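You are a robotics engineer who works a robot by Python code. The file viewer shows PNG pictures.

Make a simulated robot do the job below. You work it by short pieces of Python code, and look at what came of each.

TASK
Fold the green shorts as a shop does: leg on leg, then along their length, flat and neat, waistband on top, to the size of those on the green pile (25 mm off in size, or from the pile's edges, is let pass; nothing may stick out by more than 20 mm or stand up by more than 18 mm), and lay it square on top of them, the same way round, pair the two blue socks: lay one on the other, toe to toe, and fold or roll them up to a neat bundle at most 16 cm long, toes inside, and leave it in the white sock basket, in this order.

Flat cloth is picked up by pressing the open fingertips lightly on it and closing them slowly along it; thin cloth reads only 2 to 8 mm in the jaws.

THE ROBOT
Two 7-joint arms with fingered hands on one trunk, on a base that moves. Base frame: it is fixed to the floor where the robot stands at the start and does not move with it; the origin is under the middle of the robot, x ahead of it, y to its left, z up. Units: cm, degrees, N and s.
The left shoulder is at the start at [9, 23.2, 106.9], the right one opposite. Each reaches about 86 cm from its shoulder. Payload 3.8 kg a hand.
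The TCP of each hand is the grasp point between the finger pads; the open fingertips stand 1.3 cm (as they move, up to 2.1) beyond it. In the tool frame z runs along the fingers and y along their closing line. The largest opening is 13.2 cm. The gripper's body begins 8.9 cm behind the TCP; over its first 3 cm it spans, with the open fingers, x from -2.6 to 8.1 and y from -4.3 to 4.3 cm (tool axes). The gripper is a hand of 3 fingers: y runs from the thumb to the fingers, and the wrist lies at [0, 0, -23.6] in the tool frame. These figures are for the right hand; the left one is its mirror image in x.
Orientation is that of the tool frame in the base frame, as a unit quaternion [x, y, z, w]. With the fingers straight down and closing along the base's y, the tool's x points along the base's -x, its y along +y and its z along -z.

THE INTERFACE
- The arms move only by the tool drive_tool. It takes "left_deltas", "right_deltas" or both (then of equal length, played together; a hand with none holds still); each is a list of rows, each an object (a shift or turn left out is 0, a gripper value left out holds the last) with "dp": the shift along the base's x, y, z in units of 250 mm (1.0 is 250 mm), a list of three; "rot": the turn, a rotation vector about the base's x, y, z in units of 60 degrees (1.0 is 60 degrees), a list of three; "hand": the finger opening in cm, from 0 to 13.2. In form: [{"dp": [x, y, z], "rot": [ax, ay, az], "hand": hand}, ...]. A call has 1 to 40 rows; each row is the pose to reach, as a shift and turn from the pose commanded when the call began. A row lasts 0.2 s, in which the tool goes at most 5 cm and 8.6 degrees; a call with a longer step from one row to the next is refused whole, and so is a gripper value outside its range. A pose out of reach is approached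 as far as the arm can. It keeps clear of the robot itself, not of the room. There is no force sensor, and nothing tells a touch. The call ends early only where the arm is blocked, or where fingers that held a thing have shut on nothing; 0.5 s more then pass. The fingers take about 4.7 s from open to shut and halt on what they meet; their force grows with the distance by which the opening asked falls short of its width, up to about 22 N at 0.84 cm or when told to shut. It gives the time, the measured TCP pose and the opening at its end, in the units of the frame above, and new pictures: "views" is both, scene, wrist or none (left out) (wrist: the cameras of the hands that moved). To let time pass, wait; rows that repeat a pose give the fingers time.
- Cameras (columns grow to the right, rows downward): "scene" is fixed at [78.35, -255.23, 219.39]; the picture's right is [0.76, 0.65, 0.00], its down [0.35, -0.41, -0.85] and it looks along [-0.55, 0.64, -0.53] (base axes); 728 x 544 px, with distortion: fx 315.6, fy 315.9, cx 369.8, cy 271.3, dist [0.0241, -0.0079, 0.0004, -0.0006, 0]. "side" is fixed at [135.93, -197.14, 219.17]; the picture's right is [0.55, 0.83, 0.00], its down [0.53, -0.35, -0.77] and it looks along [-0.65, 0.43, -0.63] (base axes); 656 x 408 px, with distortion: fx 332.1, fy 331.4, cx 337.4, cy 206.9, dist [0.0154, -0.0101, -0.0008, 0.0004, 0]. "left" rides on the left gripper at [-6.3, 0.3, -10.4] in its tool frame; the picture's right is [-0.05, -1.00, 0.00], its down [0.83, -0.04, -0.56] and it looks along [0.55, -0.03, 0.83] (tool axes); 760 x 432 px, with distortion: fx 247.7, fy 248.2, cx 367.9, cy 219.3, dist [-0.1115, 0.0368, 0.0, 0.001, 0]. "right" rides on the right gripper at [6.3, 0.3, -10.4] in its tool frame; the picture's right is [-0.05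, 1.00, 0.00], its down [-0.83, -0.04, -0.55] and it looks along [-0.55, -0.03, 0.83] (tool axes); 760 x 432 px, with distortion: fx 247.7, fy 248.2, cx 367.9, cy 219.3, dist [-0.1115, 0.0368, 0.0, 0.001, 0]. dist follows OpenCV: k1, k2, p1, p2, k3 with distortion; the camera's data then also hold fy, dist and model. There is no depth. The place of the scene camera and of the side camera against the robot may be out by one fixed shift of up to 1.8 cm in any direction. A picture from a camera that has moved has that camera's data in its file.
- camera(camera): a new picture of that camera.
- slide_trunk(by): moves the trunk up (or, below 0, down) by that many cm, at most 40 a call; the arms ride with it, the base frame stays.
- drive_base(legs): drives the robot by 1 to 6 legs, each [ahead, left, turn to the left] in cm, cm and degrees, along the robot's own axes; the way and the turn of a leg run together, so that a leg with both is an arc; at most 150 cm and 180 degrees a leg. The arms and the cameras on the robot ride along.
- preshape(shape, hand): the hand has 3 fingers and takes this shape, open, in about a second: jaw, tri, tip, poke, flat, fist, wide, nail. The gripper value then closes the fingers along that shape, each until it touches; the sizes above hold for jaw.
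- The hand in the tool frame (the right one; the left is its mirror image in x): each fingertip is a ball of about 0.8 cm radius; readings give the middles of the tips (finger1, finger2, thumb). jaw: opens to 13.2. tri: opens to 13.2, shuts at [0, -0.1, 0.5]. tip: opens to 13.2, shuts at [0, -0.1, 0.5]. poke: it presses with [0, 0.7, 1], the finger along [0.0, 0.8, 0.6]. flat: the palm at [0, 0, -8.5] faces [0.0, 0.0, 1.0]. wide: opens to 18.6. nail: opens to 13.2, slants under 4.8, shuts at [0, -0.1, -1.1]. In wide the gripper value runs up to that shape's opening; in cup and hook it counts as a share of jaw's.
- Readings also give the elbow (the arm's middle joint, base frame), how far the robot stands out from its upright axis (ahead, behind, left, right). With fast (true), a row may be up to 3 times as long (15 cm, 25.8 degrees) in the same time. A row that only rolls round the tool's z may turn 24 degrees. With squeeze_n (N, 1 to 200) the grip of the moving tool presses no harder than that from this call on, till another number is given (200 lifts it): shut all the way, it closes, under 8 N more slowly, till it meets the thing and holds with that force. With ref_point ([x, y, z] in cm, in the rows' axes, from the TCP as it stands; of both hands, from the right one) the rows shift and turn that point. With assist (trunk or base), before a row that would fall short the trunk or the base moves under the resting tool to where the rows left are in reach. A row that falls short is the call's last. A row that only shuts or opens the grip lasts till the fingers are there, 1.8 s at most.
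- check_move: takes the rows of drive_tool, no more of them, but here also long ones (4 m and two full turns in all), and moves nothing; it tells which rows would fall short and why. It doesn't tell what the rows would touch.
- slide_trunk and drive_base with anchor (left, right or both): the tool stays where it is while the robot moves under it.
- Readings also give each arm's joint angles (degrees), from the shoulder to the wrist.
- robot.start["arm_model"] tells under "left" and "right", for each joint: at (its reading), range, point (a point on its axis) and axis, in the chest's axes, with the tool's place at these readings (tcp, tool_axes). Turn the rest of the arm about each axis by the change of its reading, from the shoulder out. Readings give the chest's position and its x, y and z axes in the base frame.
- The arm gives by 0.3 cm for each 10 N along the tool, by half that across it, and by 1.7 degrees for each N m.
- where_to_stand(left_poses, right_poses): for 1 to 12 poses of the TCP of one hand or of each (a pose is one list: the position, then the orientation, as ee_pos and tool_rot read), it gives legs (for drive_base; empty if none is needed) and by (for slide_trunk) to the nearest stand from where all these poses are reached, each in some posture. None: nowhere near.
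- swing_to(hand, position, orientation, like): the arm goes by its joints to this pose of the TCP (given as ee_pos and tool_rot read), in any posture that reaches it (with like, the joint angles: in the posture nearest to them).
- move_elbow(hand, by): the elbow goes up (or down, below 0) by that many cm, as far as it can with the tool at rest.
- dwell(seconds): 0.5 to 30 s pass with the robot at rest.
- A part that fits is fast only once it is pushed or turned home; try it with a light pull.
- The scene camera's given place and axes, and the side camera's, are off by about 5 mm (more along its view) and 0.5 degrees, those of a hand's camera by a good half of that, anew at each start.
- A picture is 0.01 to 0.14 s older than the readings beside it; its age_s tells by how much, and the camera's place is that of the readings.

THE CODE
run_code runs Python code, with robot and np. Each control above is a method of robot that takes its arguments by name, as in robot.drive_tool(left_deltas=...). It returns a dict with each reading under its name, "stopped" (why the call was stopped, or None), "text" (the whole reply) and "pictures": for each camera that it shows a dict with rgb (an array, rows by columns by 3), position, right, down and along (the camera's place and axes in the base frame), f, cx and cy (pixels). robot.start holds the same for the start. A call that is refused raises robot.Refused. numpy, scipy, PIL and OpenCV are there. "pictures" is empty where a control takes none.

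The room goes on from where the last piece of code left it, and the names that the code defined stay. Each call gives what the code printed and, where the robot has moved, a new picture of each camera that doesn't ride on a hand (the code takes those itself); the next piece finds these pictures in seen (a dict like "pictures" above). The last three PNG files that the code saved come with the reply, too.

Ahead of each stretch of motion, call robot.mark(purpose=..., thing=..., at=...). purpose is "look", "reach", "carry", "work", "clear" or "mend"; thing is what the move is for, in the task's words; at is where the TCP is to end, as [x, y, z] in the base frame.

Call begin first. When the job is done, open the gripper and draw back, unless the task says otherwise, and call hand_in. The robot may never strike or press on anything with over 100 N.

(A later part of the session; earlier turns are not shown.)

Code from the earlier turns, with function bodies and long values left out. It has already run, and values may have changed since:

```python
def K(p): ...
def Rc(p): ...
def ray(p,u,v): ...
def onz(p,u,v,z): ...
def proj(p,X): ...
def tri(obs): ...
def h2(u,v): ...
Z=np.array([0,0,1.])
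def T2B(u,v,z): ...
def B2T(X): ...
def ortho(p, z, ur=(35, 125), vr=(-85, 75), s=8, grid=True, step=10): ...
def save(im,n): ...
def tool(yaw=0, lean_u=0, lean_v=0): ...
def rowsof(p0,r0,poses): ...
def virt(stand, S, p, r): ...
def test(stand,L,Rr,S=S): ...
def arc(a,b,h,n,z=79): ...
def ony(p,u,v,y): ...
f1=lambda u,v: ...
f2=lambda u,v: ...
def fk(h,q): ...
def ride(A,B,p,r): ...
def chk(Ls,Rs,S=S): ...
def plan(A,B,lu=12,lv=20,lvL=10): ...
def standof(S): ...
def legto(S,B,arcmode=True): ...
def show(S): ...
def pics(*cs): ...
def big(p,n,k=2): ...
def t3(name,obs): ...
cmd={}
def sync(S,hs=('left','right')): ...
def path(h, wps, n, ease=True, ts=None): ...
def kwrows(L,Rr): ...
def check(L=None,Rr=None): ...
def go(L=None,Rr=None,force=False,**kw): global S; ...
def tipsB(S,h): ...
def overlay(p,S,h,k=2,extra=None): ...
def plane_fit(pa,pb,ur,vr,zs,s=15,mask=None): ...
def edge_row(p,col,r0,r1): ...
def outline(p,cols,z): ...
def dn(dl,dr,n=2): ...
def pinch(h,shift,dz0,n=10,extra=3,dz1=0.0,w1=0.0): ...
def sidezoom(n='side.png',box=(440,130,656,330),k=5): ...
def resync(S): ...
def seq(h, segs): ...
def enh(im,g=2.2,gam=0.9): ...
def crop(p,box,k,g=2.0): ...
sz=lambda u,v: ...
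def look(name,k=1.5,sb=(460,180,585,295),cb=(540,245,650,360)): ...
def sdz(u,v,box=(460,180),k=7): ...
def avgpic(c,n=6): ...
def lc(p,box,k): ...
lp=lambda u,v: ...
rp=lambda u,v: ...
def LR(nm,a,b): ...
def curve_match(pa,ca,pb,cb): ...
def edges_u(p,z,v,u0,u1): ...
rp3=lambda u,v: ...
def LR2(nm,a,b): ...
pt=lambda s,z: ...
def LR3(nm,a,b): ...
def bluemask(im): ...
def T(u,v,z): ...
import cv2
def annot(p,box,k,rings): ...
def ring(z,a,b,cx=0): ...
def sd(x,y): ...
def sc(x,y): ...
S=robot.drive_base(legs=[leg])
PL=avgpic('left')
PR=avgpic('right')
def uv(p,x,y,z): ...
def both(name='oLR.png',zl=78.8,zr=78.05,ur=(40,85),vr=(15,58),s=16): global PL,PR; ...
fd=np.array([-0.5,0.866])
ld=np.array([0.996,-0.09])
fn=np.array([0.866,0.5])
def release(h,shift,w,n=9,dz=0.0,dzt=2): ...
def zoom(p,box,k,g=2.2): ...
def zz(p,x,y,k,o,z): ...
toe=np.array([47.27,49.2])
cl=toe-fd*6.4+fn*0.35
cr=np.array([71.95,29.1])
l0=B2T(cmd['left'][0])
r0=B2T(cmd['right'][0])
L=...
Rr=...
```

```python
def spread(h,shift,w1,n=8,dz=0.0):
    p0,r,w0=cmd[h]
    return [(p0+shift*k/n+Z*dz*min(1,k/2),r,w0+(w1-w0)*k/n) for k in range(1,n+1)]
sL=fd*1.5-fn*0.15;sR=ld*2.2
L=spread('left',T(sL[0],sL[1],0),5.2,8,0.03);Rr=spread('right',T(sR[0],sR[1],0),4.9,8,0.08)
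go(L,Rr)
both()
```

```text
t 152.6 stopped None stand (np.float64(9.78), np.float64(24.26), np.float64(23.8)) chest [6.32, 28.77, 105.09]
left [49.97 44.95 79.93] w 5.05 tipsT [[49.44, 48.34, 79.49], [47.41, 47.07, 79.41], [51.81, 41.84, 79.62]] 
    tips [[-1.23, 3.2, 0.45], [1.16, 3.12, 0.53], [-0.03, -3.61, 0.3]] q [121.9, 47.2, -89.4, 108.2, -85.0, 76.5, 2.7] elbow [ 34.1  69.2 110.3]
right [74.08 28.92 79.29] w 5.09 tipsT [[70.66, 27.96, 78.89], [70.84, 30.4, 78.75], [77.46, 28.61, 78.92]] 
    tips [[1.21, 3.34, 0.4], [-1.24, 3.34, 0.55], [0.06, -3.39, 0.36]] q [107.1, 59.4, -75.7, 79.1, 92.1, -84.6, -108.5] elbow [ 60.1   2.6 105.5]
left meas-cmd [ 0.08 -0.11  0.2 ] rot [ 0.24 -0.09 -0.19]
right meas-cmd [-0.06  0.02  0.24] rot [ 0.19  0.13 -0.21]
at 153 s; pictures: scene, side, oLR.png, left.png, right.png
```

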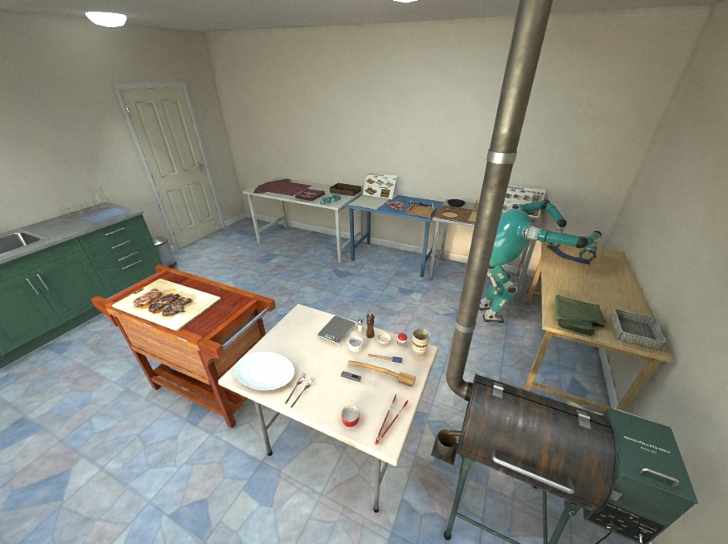

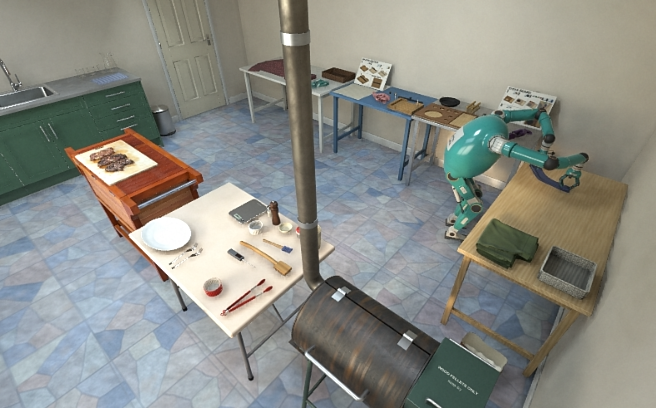

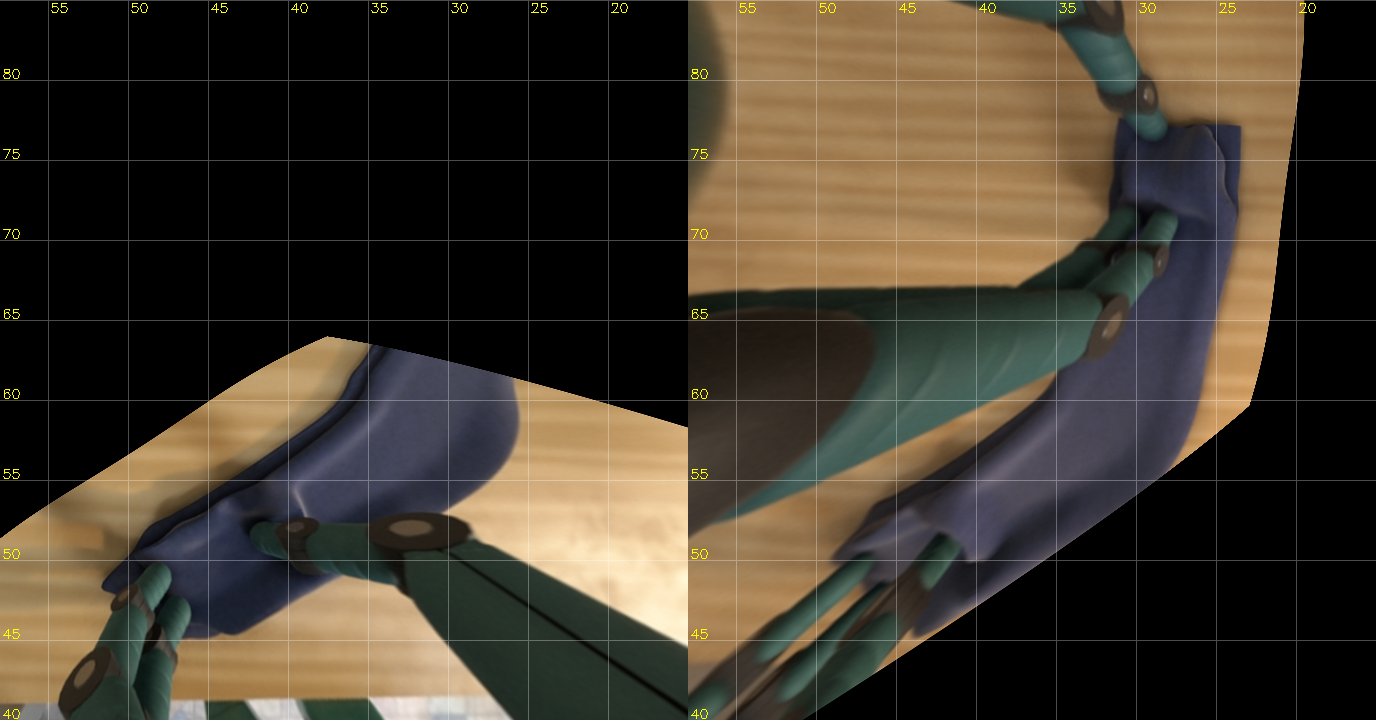

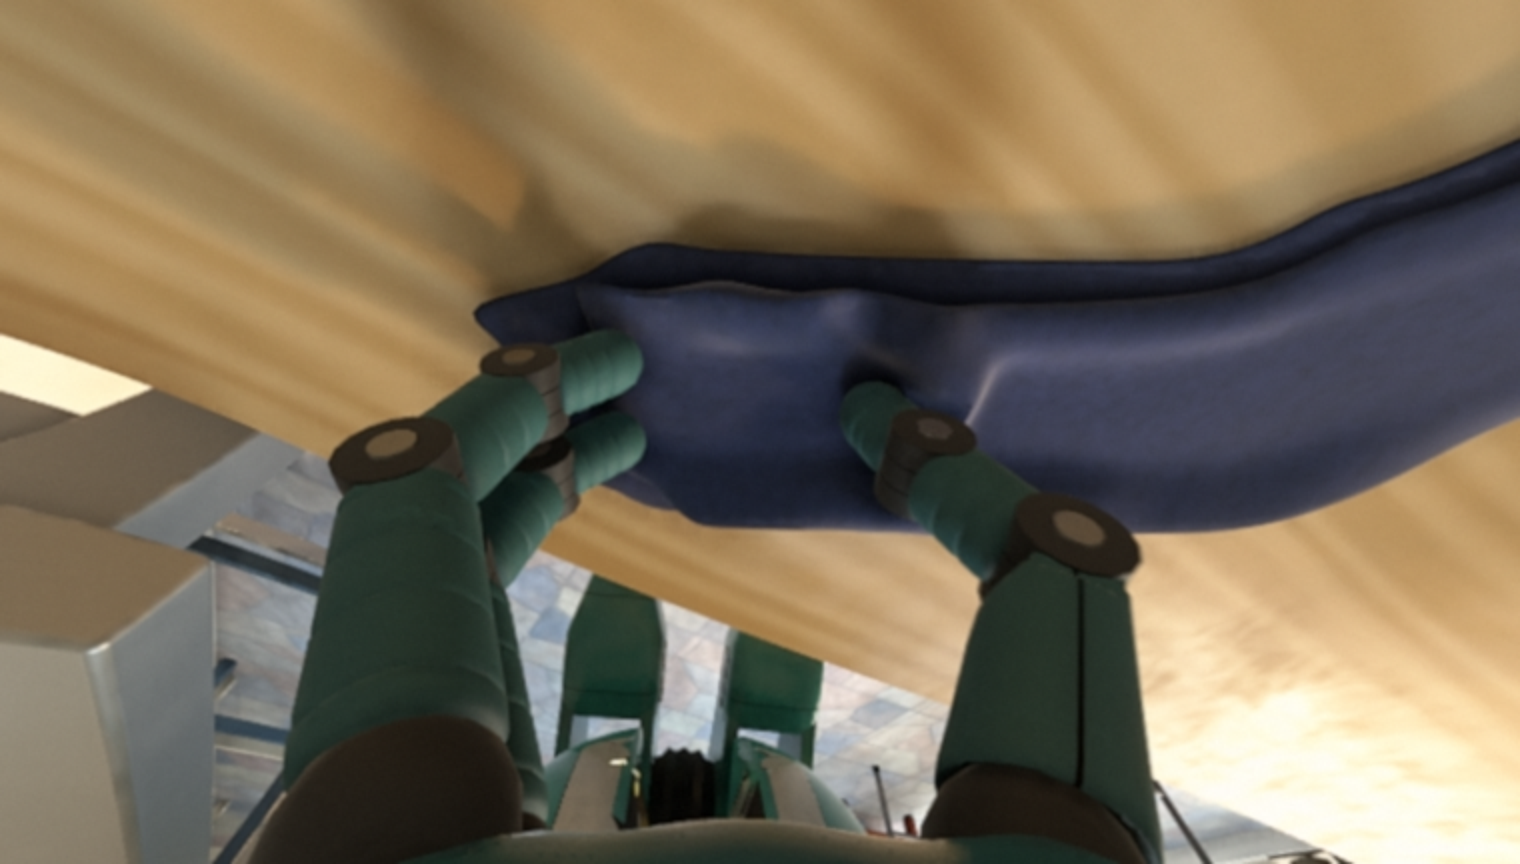

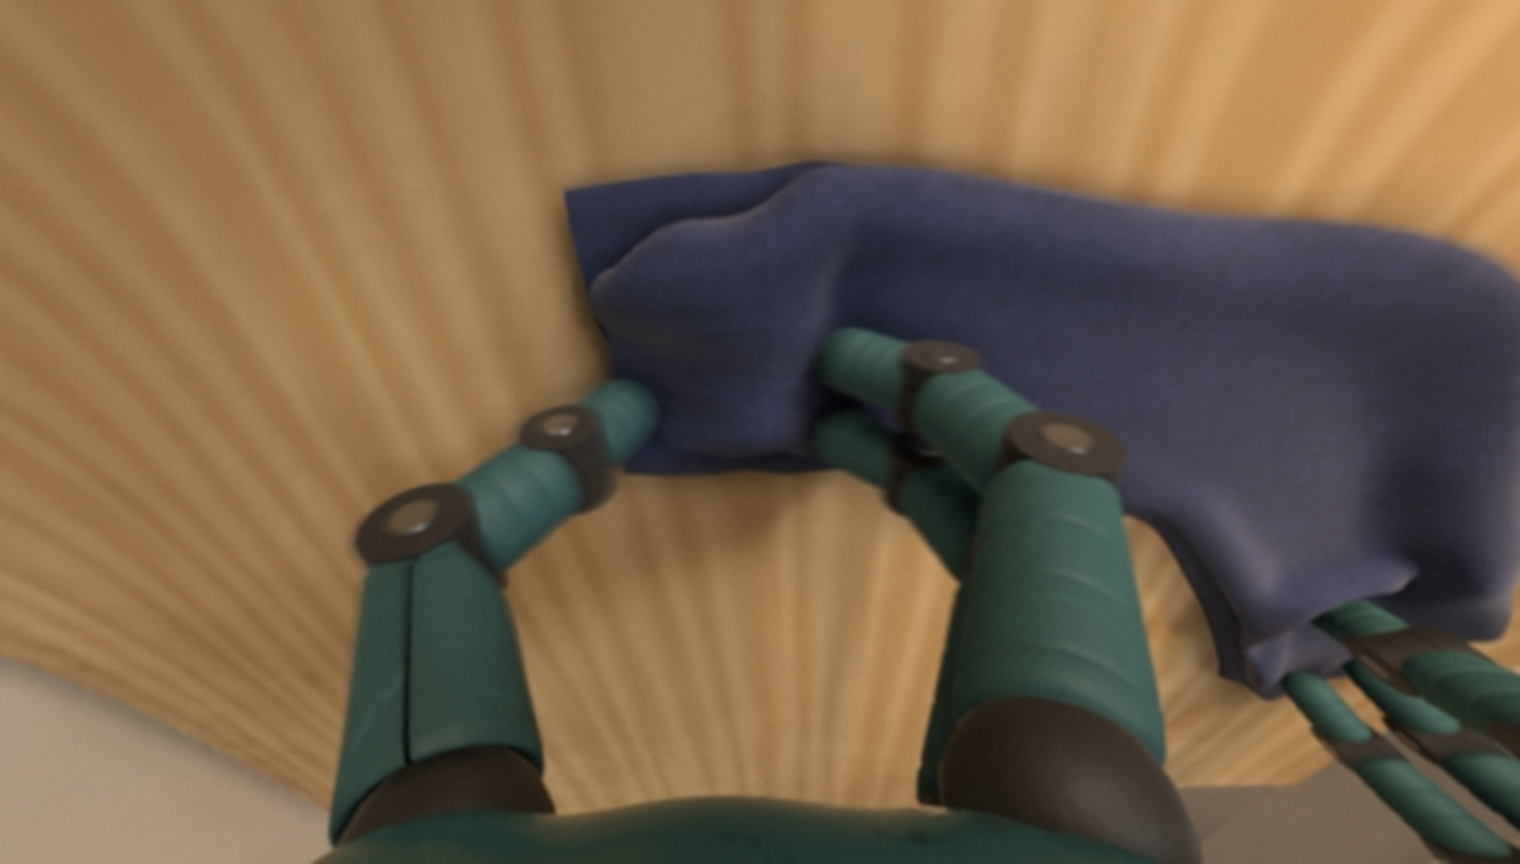

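```python
l0=B2T(cmd['left'][0]);r0=B2T(cmd['right'][0])
L=path('left',[(T(l0[0],l0[1],81.3),tool(30.2),5.2),(T(48.9,46.8,82.2),tool(32.5),3.7)],6,True,[0.35,1.0])
Rr=path('right',[(T(r0[0],r0[1],80.7),tool(86),4.9),(T(74.1,27.7,81.8),tool(86),3.7)],6,True,[0.35,1.0])
robot.mark(purpose='reach',thing='blue socks',at=[float(x) for x in T(48.9,46.8,79.8)])
go(L,Rr)
both()
```

```text
t 155.2 stopped None stand (np.float64(9.78), np.float64(24.26), np.float64(23.8)) chest [6.35, 28.78, 105.08]
left [48.94 46.78 82.16] w 3.5 tipsT [[48.65, 49.58, 81.67], [46.58, 48.28, 81.63], [50.2, 44.74, 81.82]] 
    tips [[-1.26, 2.52, 0.5], [1.19, 2.53, 0.53], [0.02, -2.4, 0.34]] q [123.1, 51.9, -87.9, 111.5, -83.1, 78.1, 3.8] elbow [ 32.3  71.  111.6]
right [74.12 27.74 81.8 ] w 3.69 tipsT [[71.39, 26.83, 81.34], [71.67, 29.04, 81.31], [76.8, 27.56, 81.41]] 
    tips [[1.11, 2.65, 0.46], [-1.12, 2.53, 0.49], [-0.01, -2.69, 0.39]] q [108.4, 62.1, -74.3, 81.2, 93.0, -87.2, -108.5] elbow [ 59.9   1.4 106.7]
left meas-cmd [ 0.04 -0.02 -0.04] rot [ 0.15 -0.21 -0.13]
right meas-cmd [0.02 0.04 0.  ] rot [ 0.16 -0.03 -0.12]
at 155 s; pictures: scene, side, oLR.png, left.png, right.png
```

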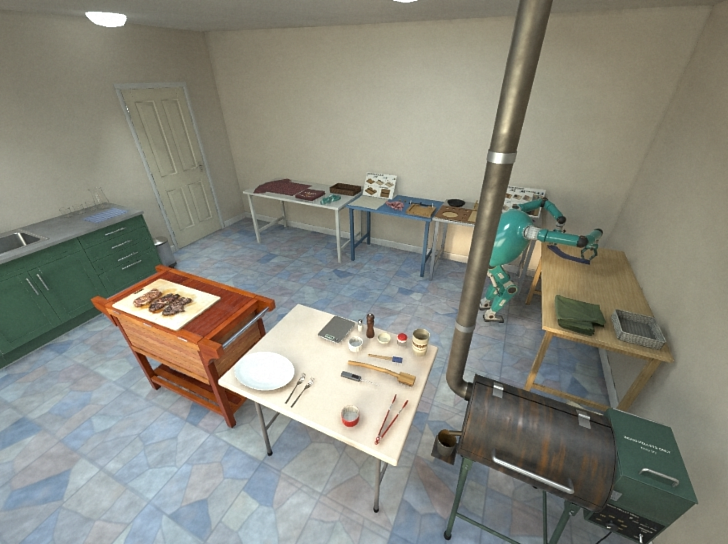

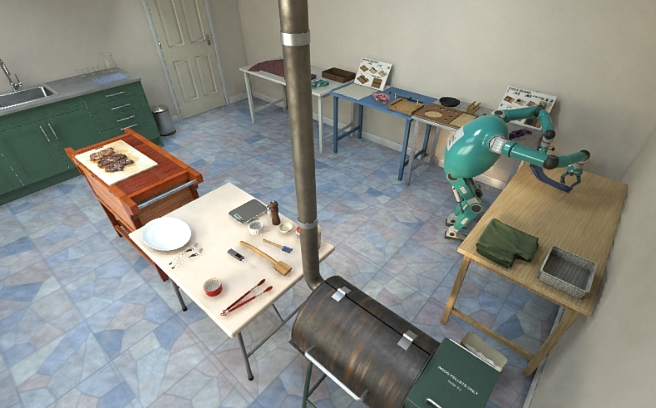

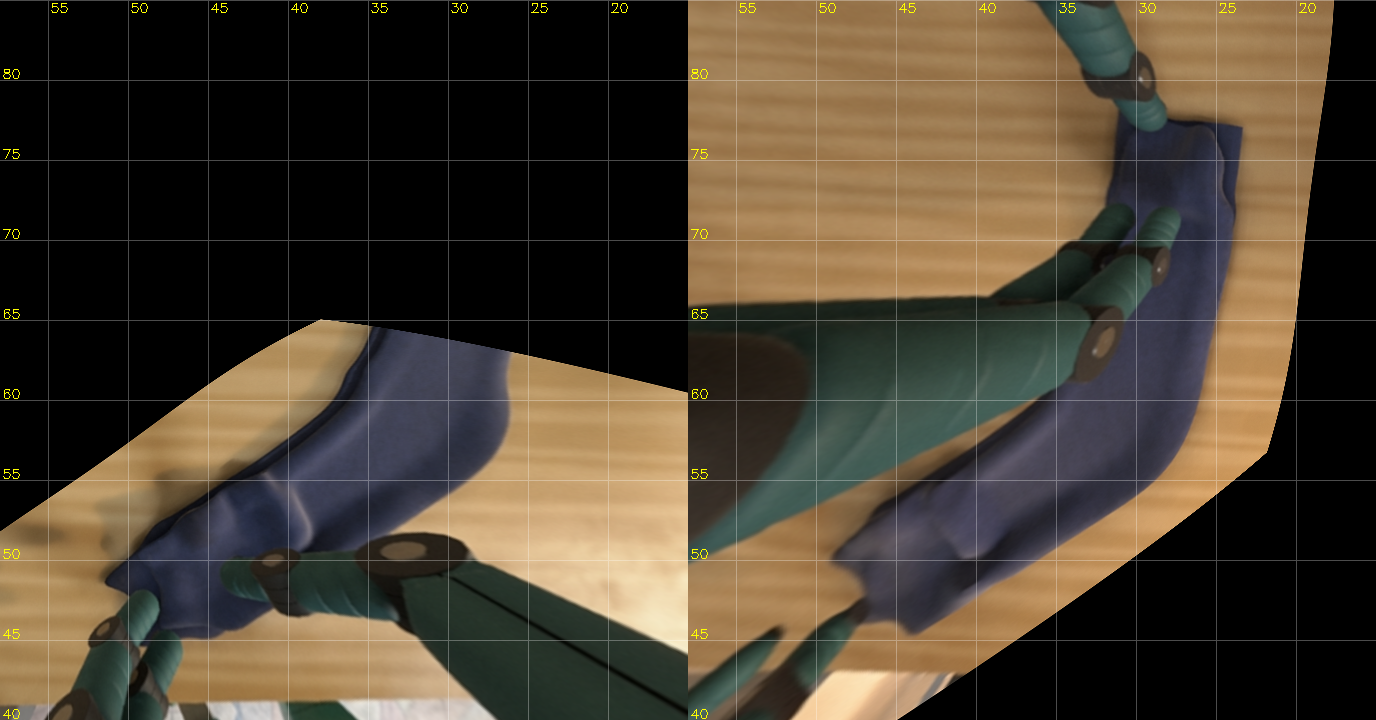

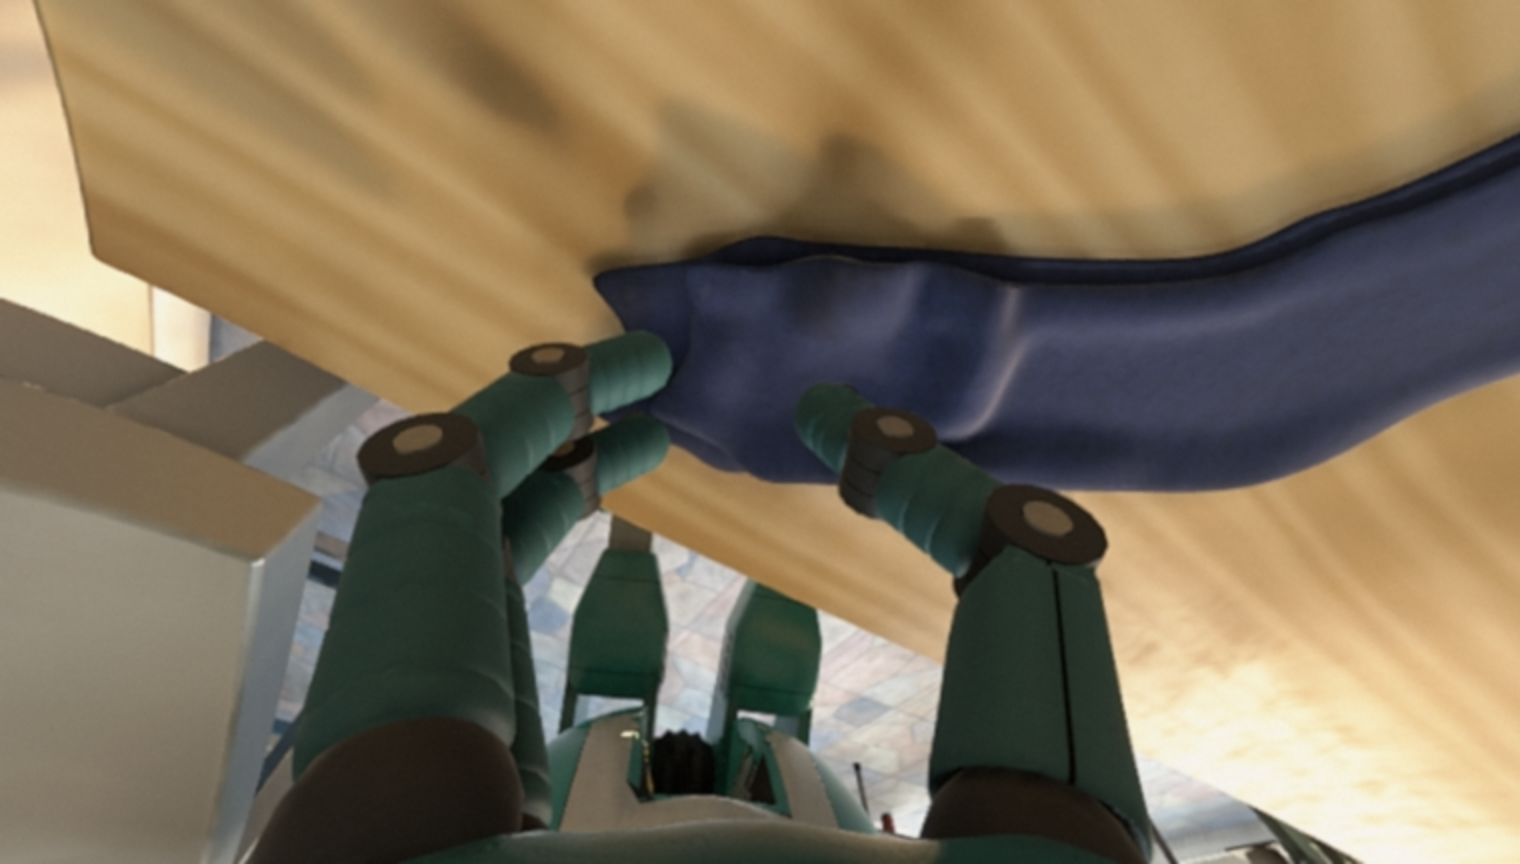

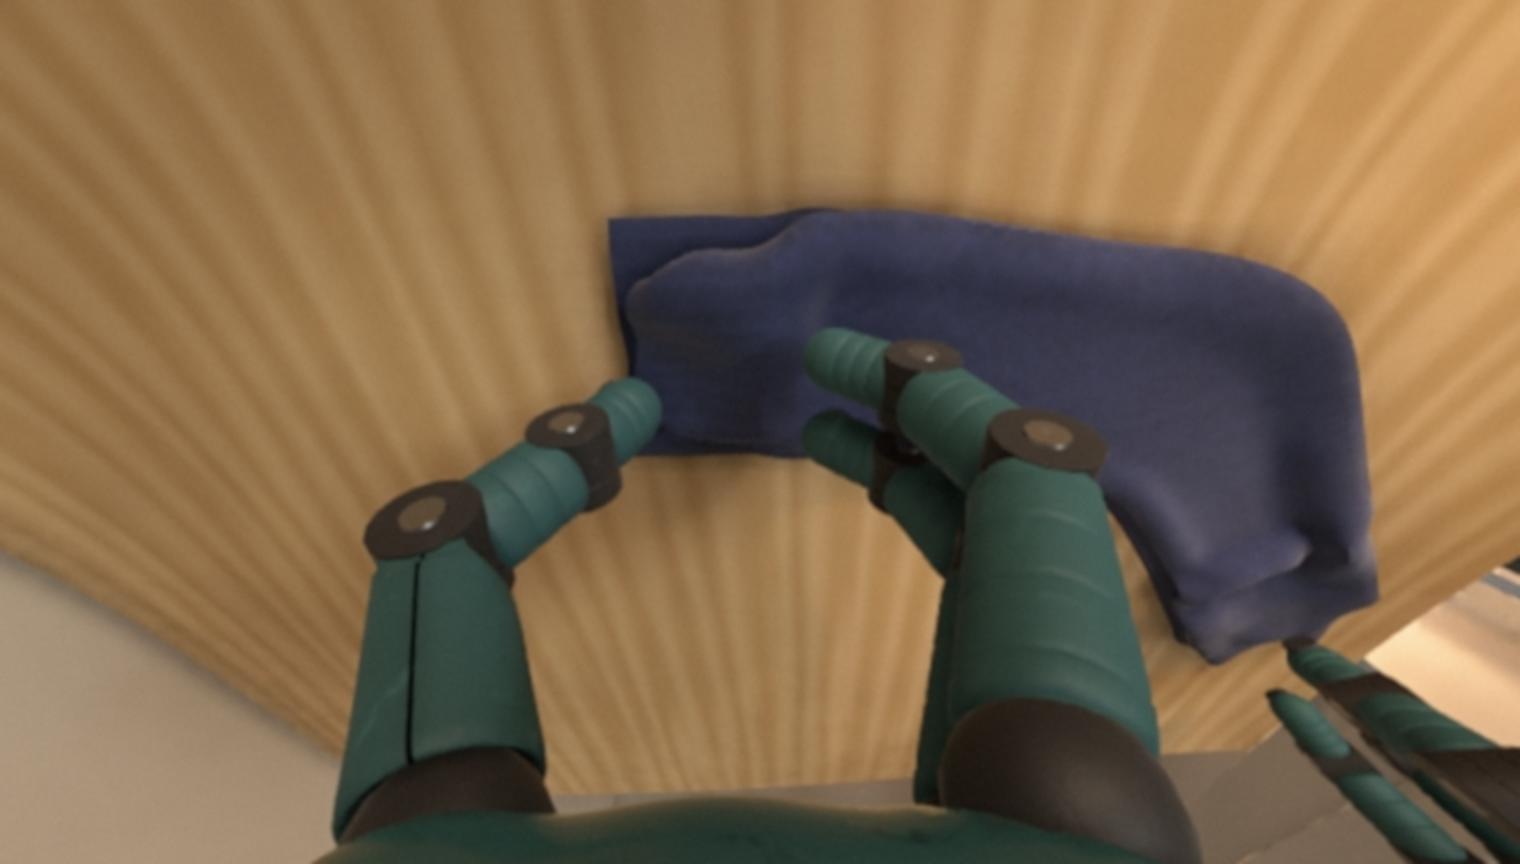

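```python
L=path('left',[(T(48.95,46.75,79.52),tool(32.5),None)],5,True)
Rr=path('right',[(T(74.1,27.7,78.85),tool(85),None)],5,True)
go(L,Rr)
dl=B2T(np.array(S['left_ee_pos'])-cmd['left'][0])[2];dr=B2T(np.array(S['right_ee_pos'])-cmd['right'][0])[2]
assert 0.2<dl<0.6 and 0.2<dr<0.6
fd=np.array([-0.537,0.843]);fn=np.array([0.843,0.537])
L=pinch('left',T(*(-fd*1.6),0),dl-0.42,n=9,extra=3,dz1=-0.08)
Rr=pinch('right',T(*(-ld*1.5),0),dr-0.42,n=9,extra=3,dz1=-0.08)
go(L,Rr)
both()
```

```text
t 156.7 stopped None stand (np.float64(9.78), np.float64(24.26), np.float64(23.8)) chest [6.26, 28.73, 105.1]
left [48.98 46.67 79.87] w 3.65 tipsT [[48.54, 49.49, 79.31], [46.5, 48.31, 79.27], [50.33, 44.49, 79.49]] 
    tips [[-1.14, 2.62, 0.56], [1.22, 2.71, 0.58], [0.03, -2.56, 0.39]] q [120.8, 50.8, -89.1, 111.2, -86.0, 76.3, 4.4] elbow [ 32.7  70.9 110.2]
right [74.06 27.67 79.3 ] w 3.69 tipsT [[71.33, 26.79, 78.84], [71.63, 29.0, 78.82], [76.84, 27.5, 78.85]] 
    tips [[1.11, 2.65, 0.46], [-1.12, 2.53, 0.49], [-0.05, -2.78, 0.44]] q [105.8, 61.2, -74.5, 80.8, 91.6, -84.9, -108.3] elbow [ 59.9   1.5 105.4]
left meas-cmd [ 0.03 -0.08  0.35] rot [ 0.06 -0.45 -0.13]
right meas-cmd [-0.04 -0.03  0.45] rot [0.35 0.1  0.31]
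t 159.4 stopped None stand (np.float64(9.78), np.float64(24.26), np.float64(23.8)) chest [6.29, 28.76, 105.11]
left [49.77 45.44 79.6 ] w 0.87 tipsT [[50.33, 46.88, 79.31], [48.33, 45.54, 79.27], [50.08, 44.92, 79.53]] 
    tips [[-1.24, 0.92, 0.3], [1.17, 0.86, 0.33], [0.02, -0.6, 0.07]] q [120.9, 48.0, -88.9, 108.8, -85.9, 76.7, 4.9] elbow [ 33.8  69.7 109.9]
right [72.76 27.85 79.11] w 0.99 tipsT [[72.03, 26.75, 78.74], [72.16, 29.18, 78.85], [73.43, 27.75, 79.03]] 
    tips [[1.16, 0.64, 0.36], [-1.28, 0.71, 0.26], [0.04, -0.67, 0.08]] q [106.4, 62.4, -76.2, 84.7, 91.8, -83.5, -105.2] elbow [ 59.9   0.9 105.8]
left meas-cmd [-0.04  0.04  0.23] rot [ 0.26 -0.19 -0.23]
right meas-cmd [0.15 0.01 0.31] rot [ 0.29 -0.22  0.31]
at 159 s; pictures: scene, side, oLR.png, left.png, right.png
```

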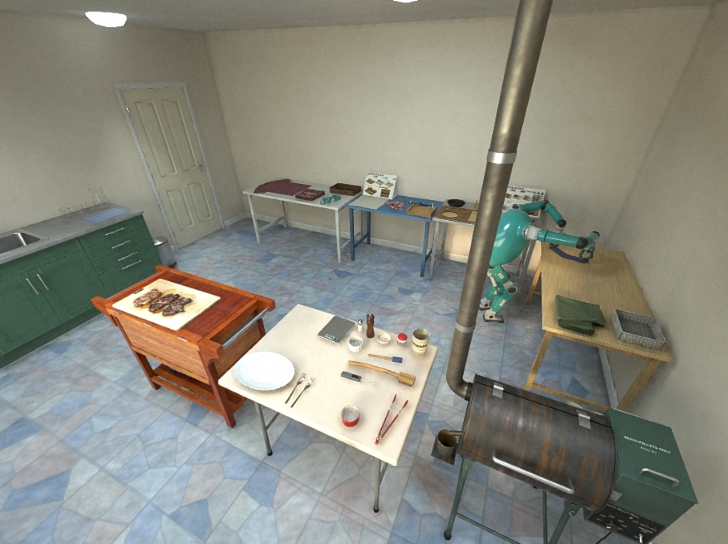

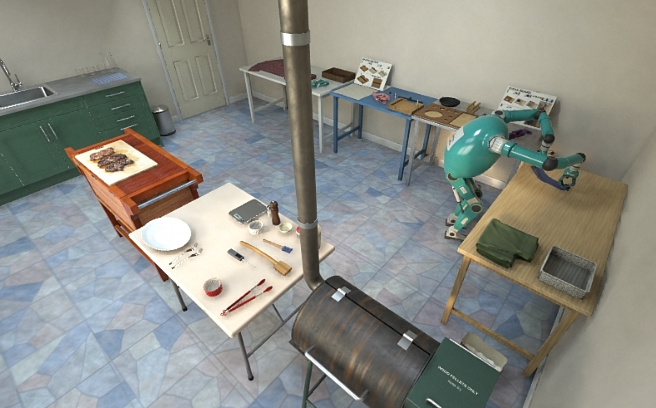

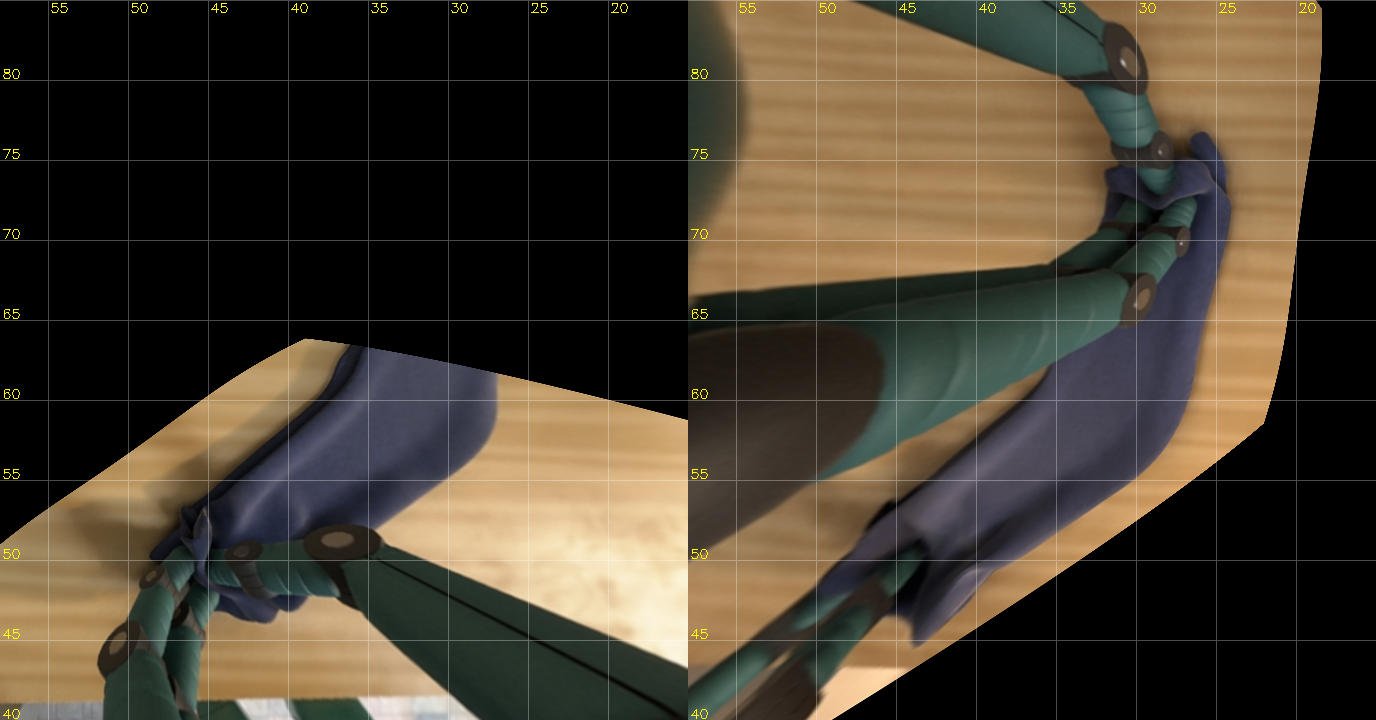

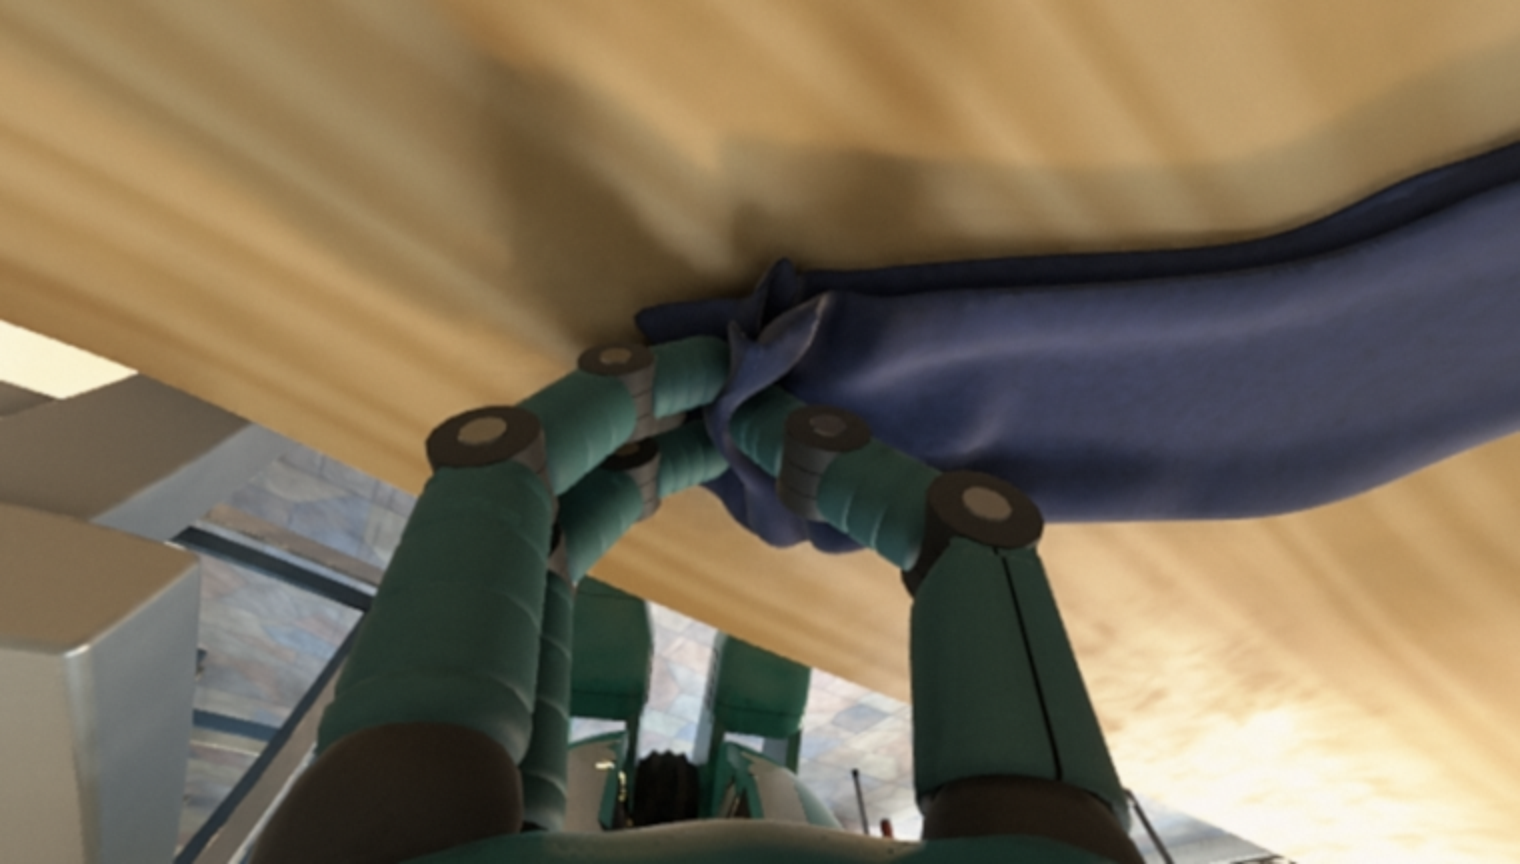

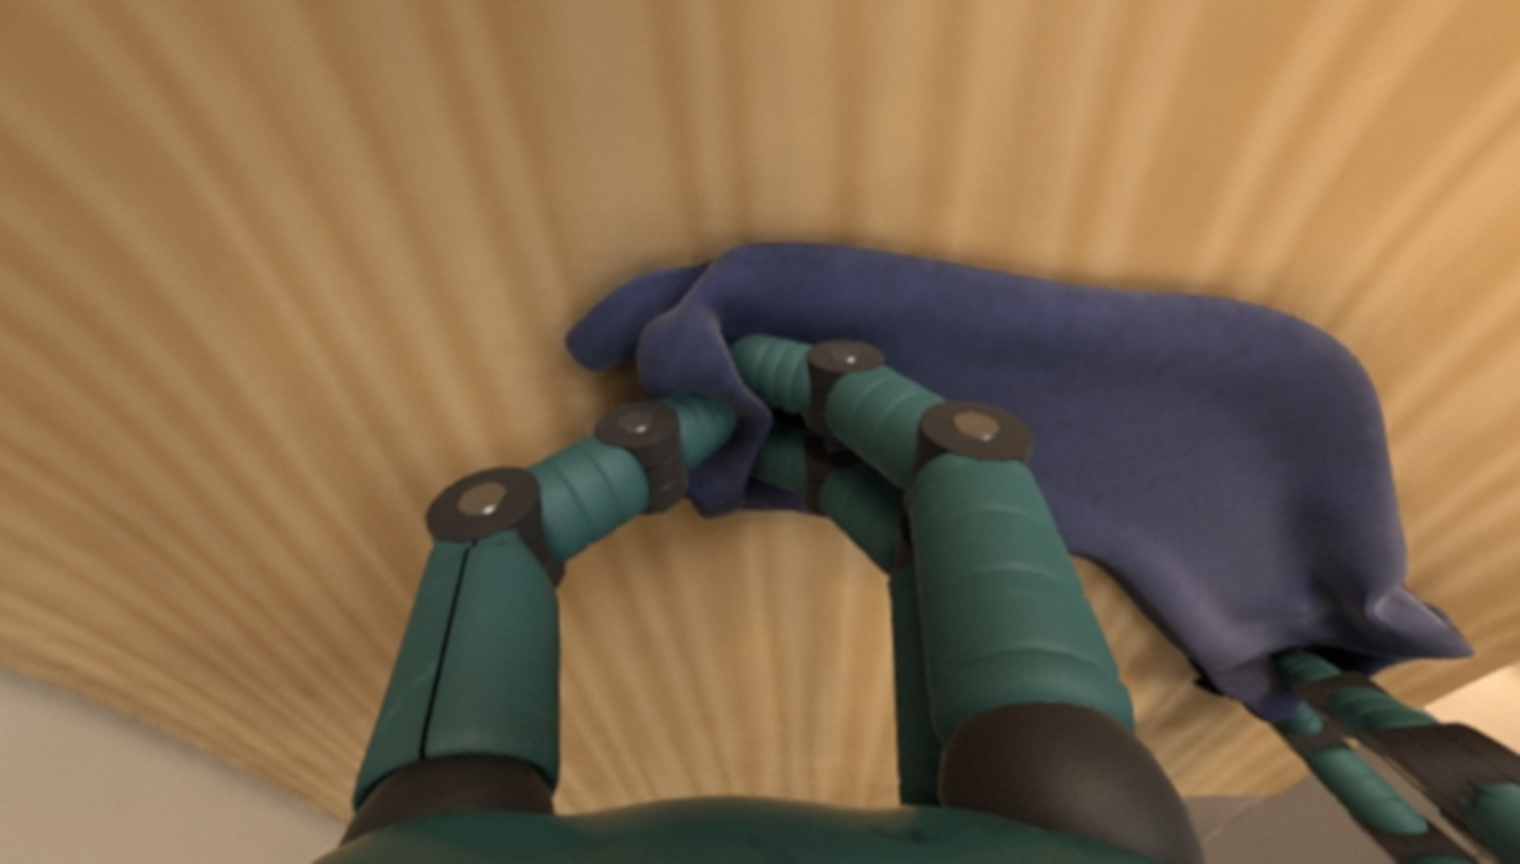

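```python
l0=B2T(cmd['left'][0])
wps=[(T(51.6,43.0,83.2),tool(35),None),(T(54.3,39.5,86.2),tool(41),None),(T(56.4,37.3,86.2),tool(45),None),(T(59.3,34.6,83.6),tool(50),None),(T(61.2,33.0,80.9),tool(52.5),None)]
L=path('left',wps,16,True)
print(check(L,None))
robot.mark(purpose='work',thing='blue socks',at=[float(x) for x in L[-1][0]])
go(L,None)
both()
```

```text
every row is in reach
t 163.1 stopped None stand (np.float64(9.78), np.float64(24.26), np.float64(23.8)) chest [6.33, 28.8, 104.98]
left [61.15 33.04 80.96] w 0.68 tipsT [[61.22, 34.46, 80.63], [59.73, 32.63, 80.56], [61.62, 32.66, 80.89]] 
    tips [[-1.17, 0.81, 0.32], [1.19, 0.88, 0.4], [0.02, -0.6, 0.07]] q [126.4, 18.7, -87.9, 69.0, -79.1, 80.3, 14.8] elbow [ 40.9  54.6 108.9]
right [72.68 27.85 79.12] w 0.95 tipsT [[71.95, 26.75, 78.75], [72.08, 29.19, 78.86], [73.52, 27.8, 78.94]] 
    tips [[1.16, 0.64, 0.36], [-1.28, 0.71, 0.26], [-0.02, -0.84, 0.18]] q [106.6, 62.6, -76.1, 85.2, 91.9, -83.7, -105.0] elbow [ 59.8   0.8 105.7]
left meas-cmd [-0.05  0.04  0.06] rot [-0.22 -0.07  0.01]
at 164 s; pictures: scene, side, oLR.png, left.png, right.png
```

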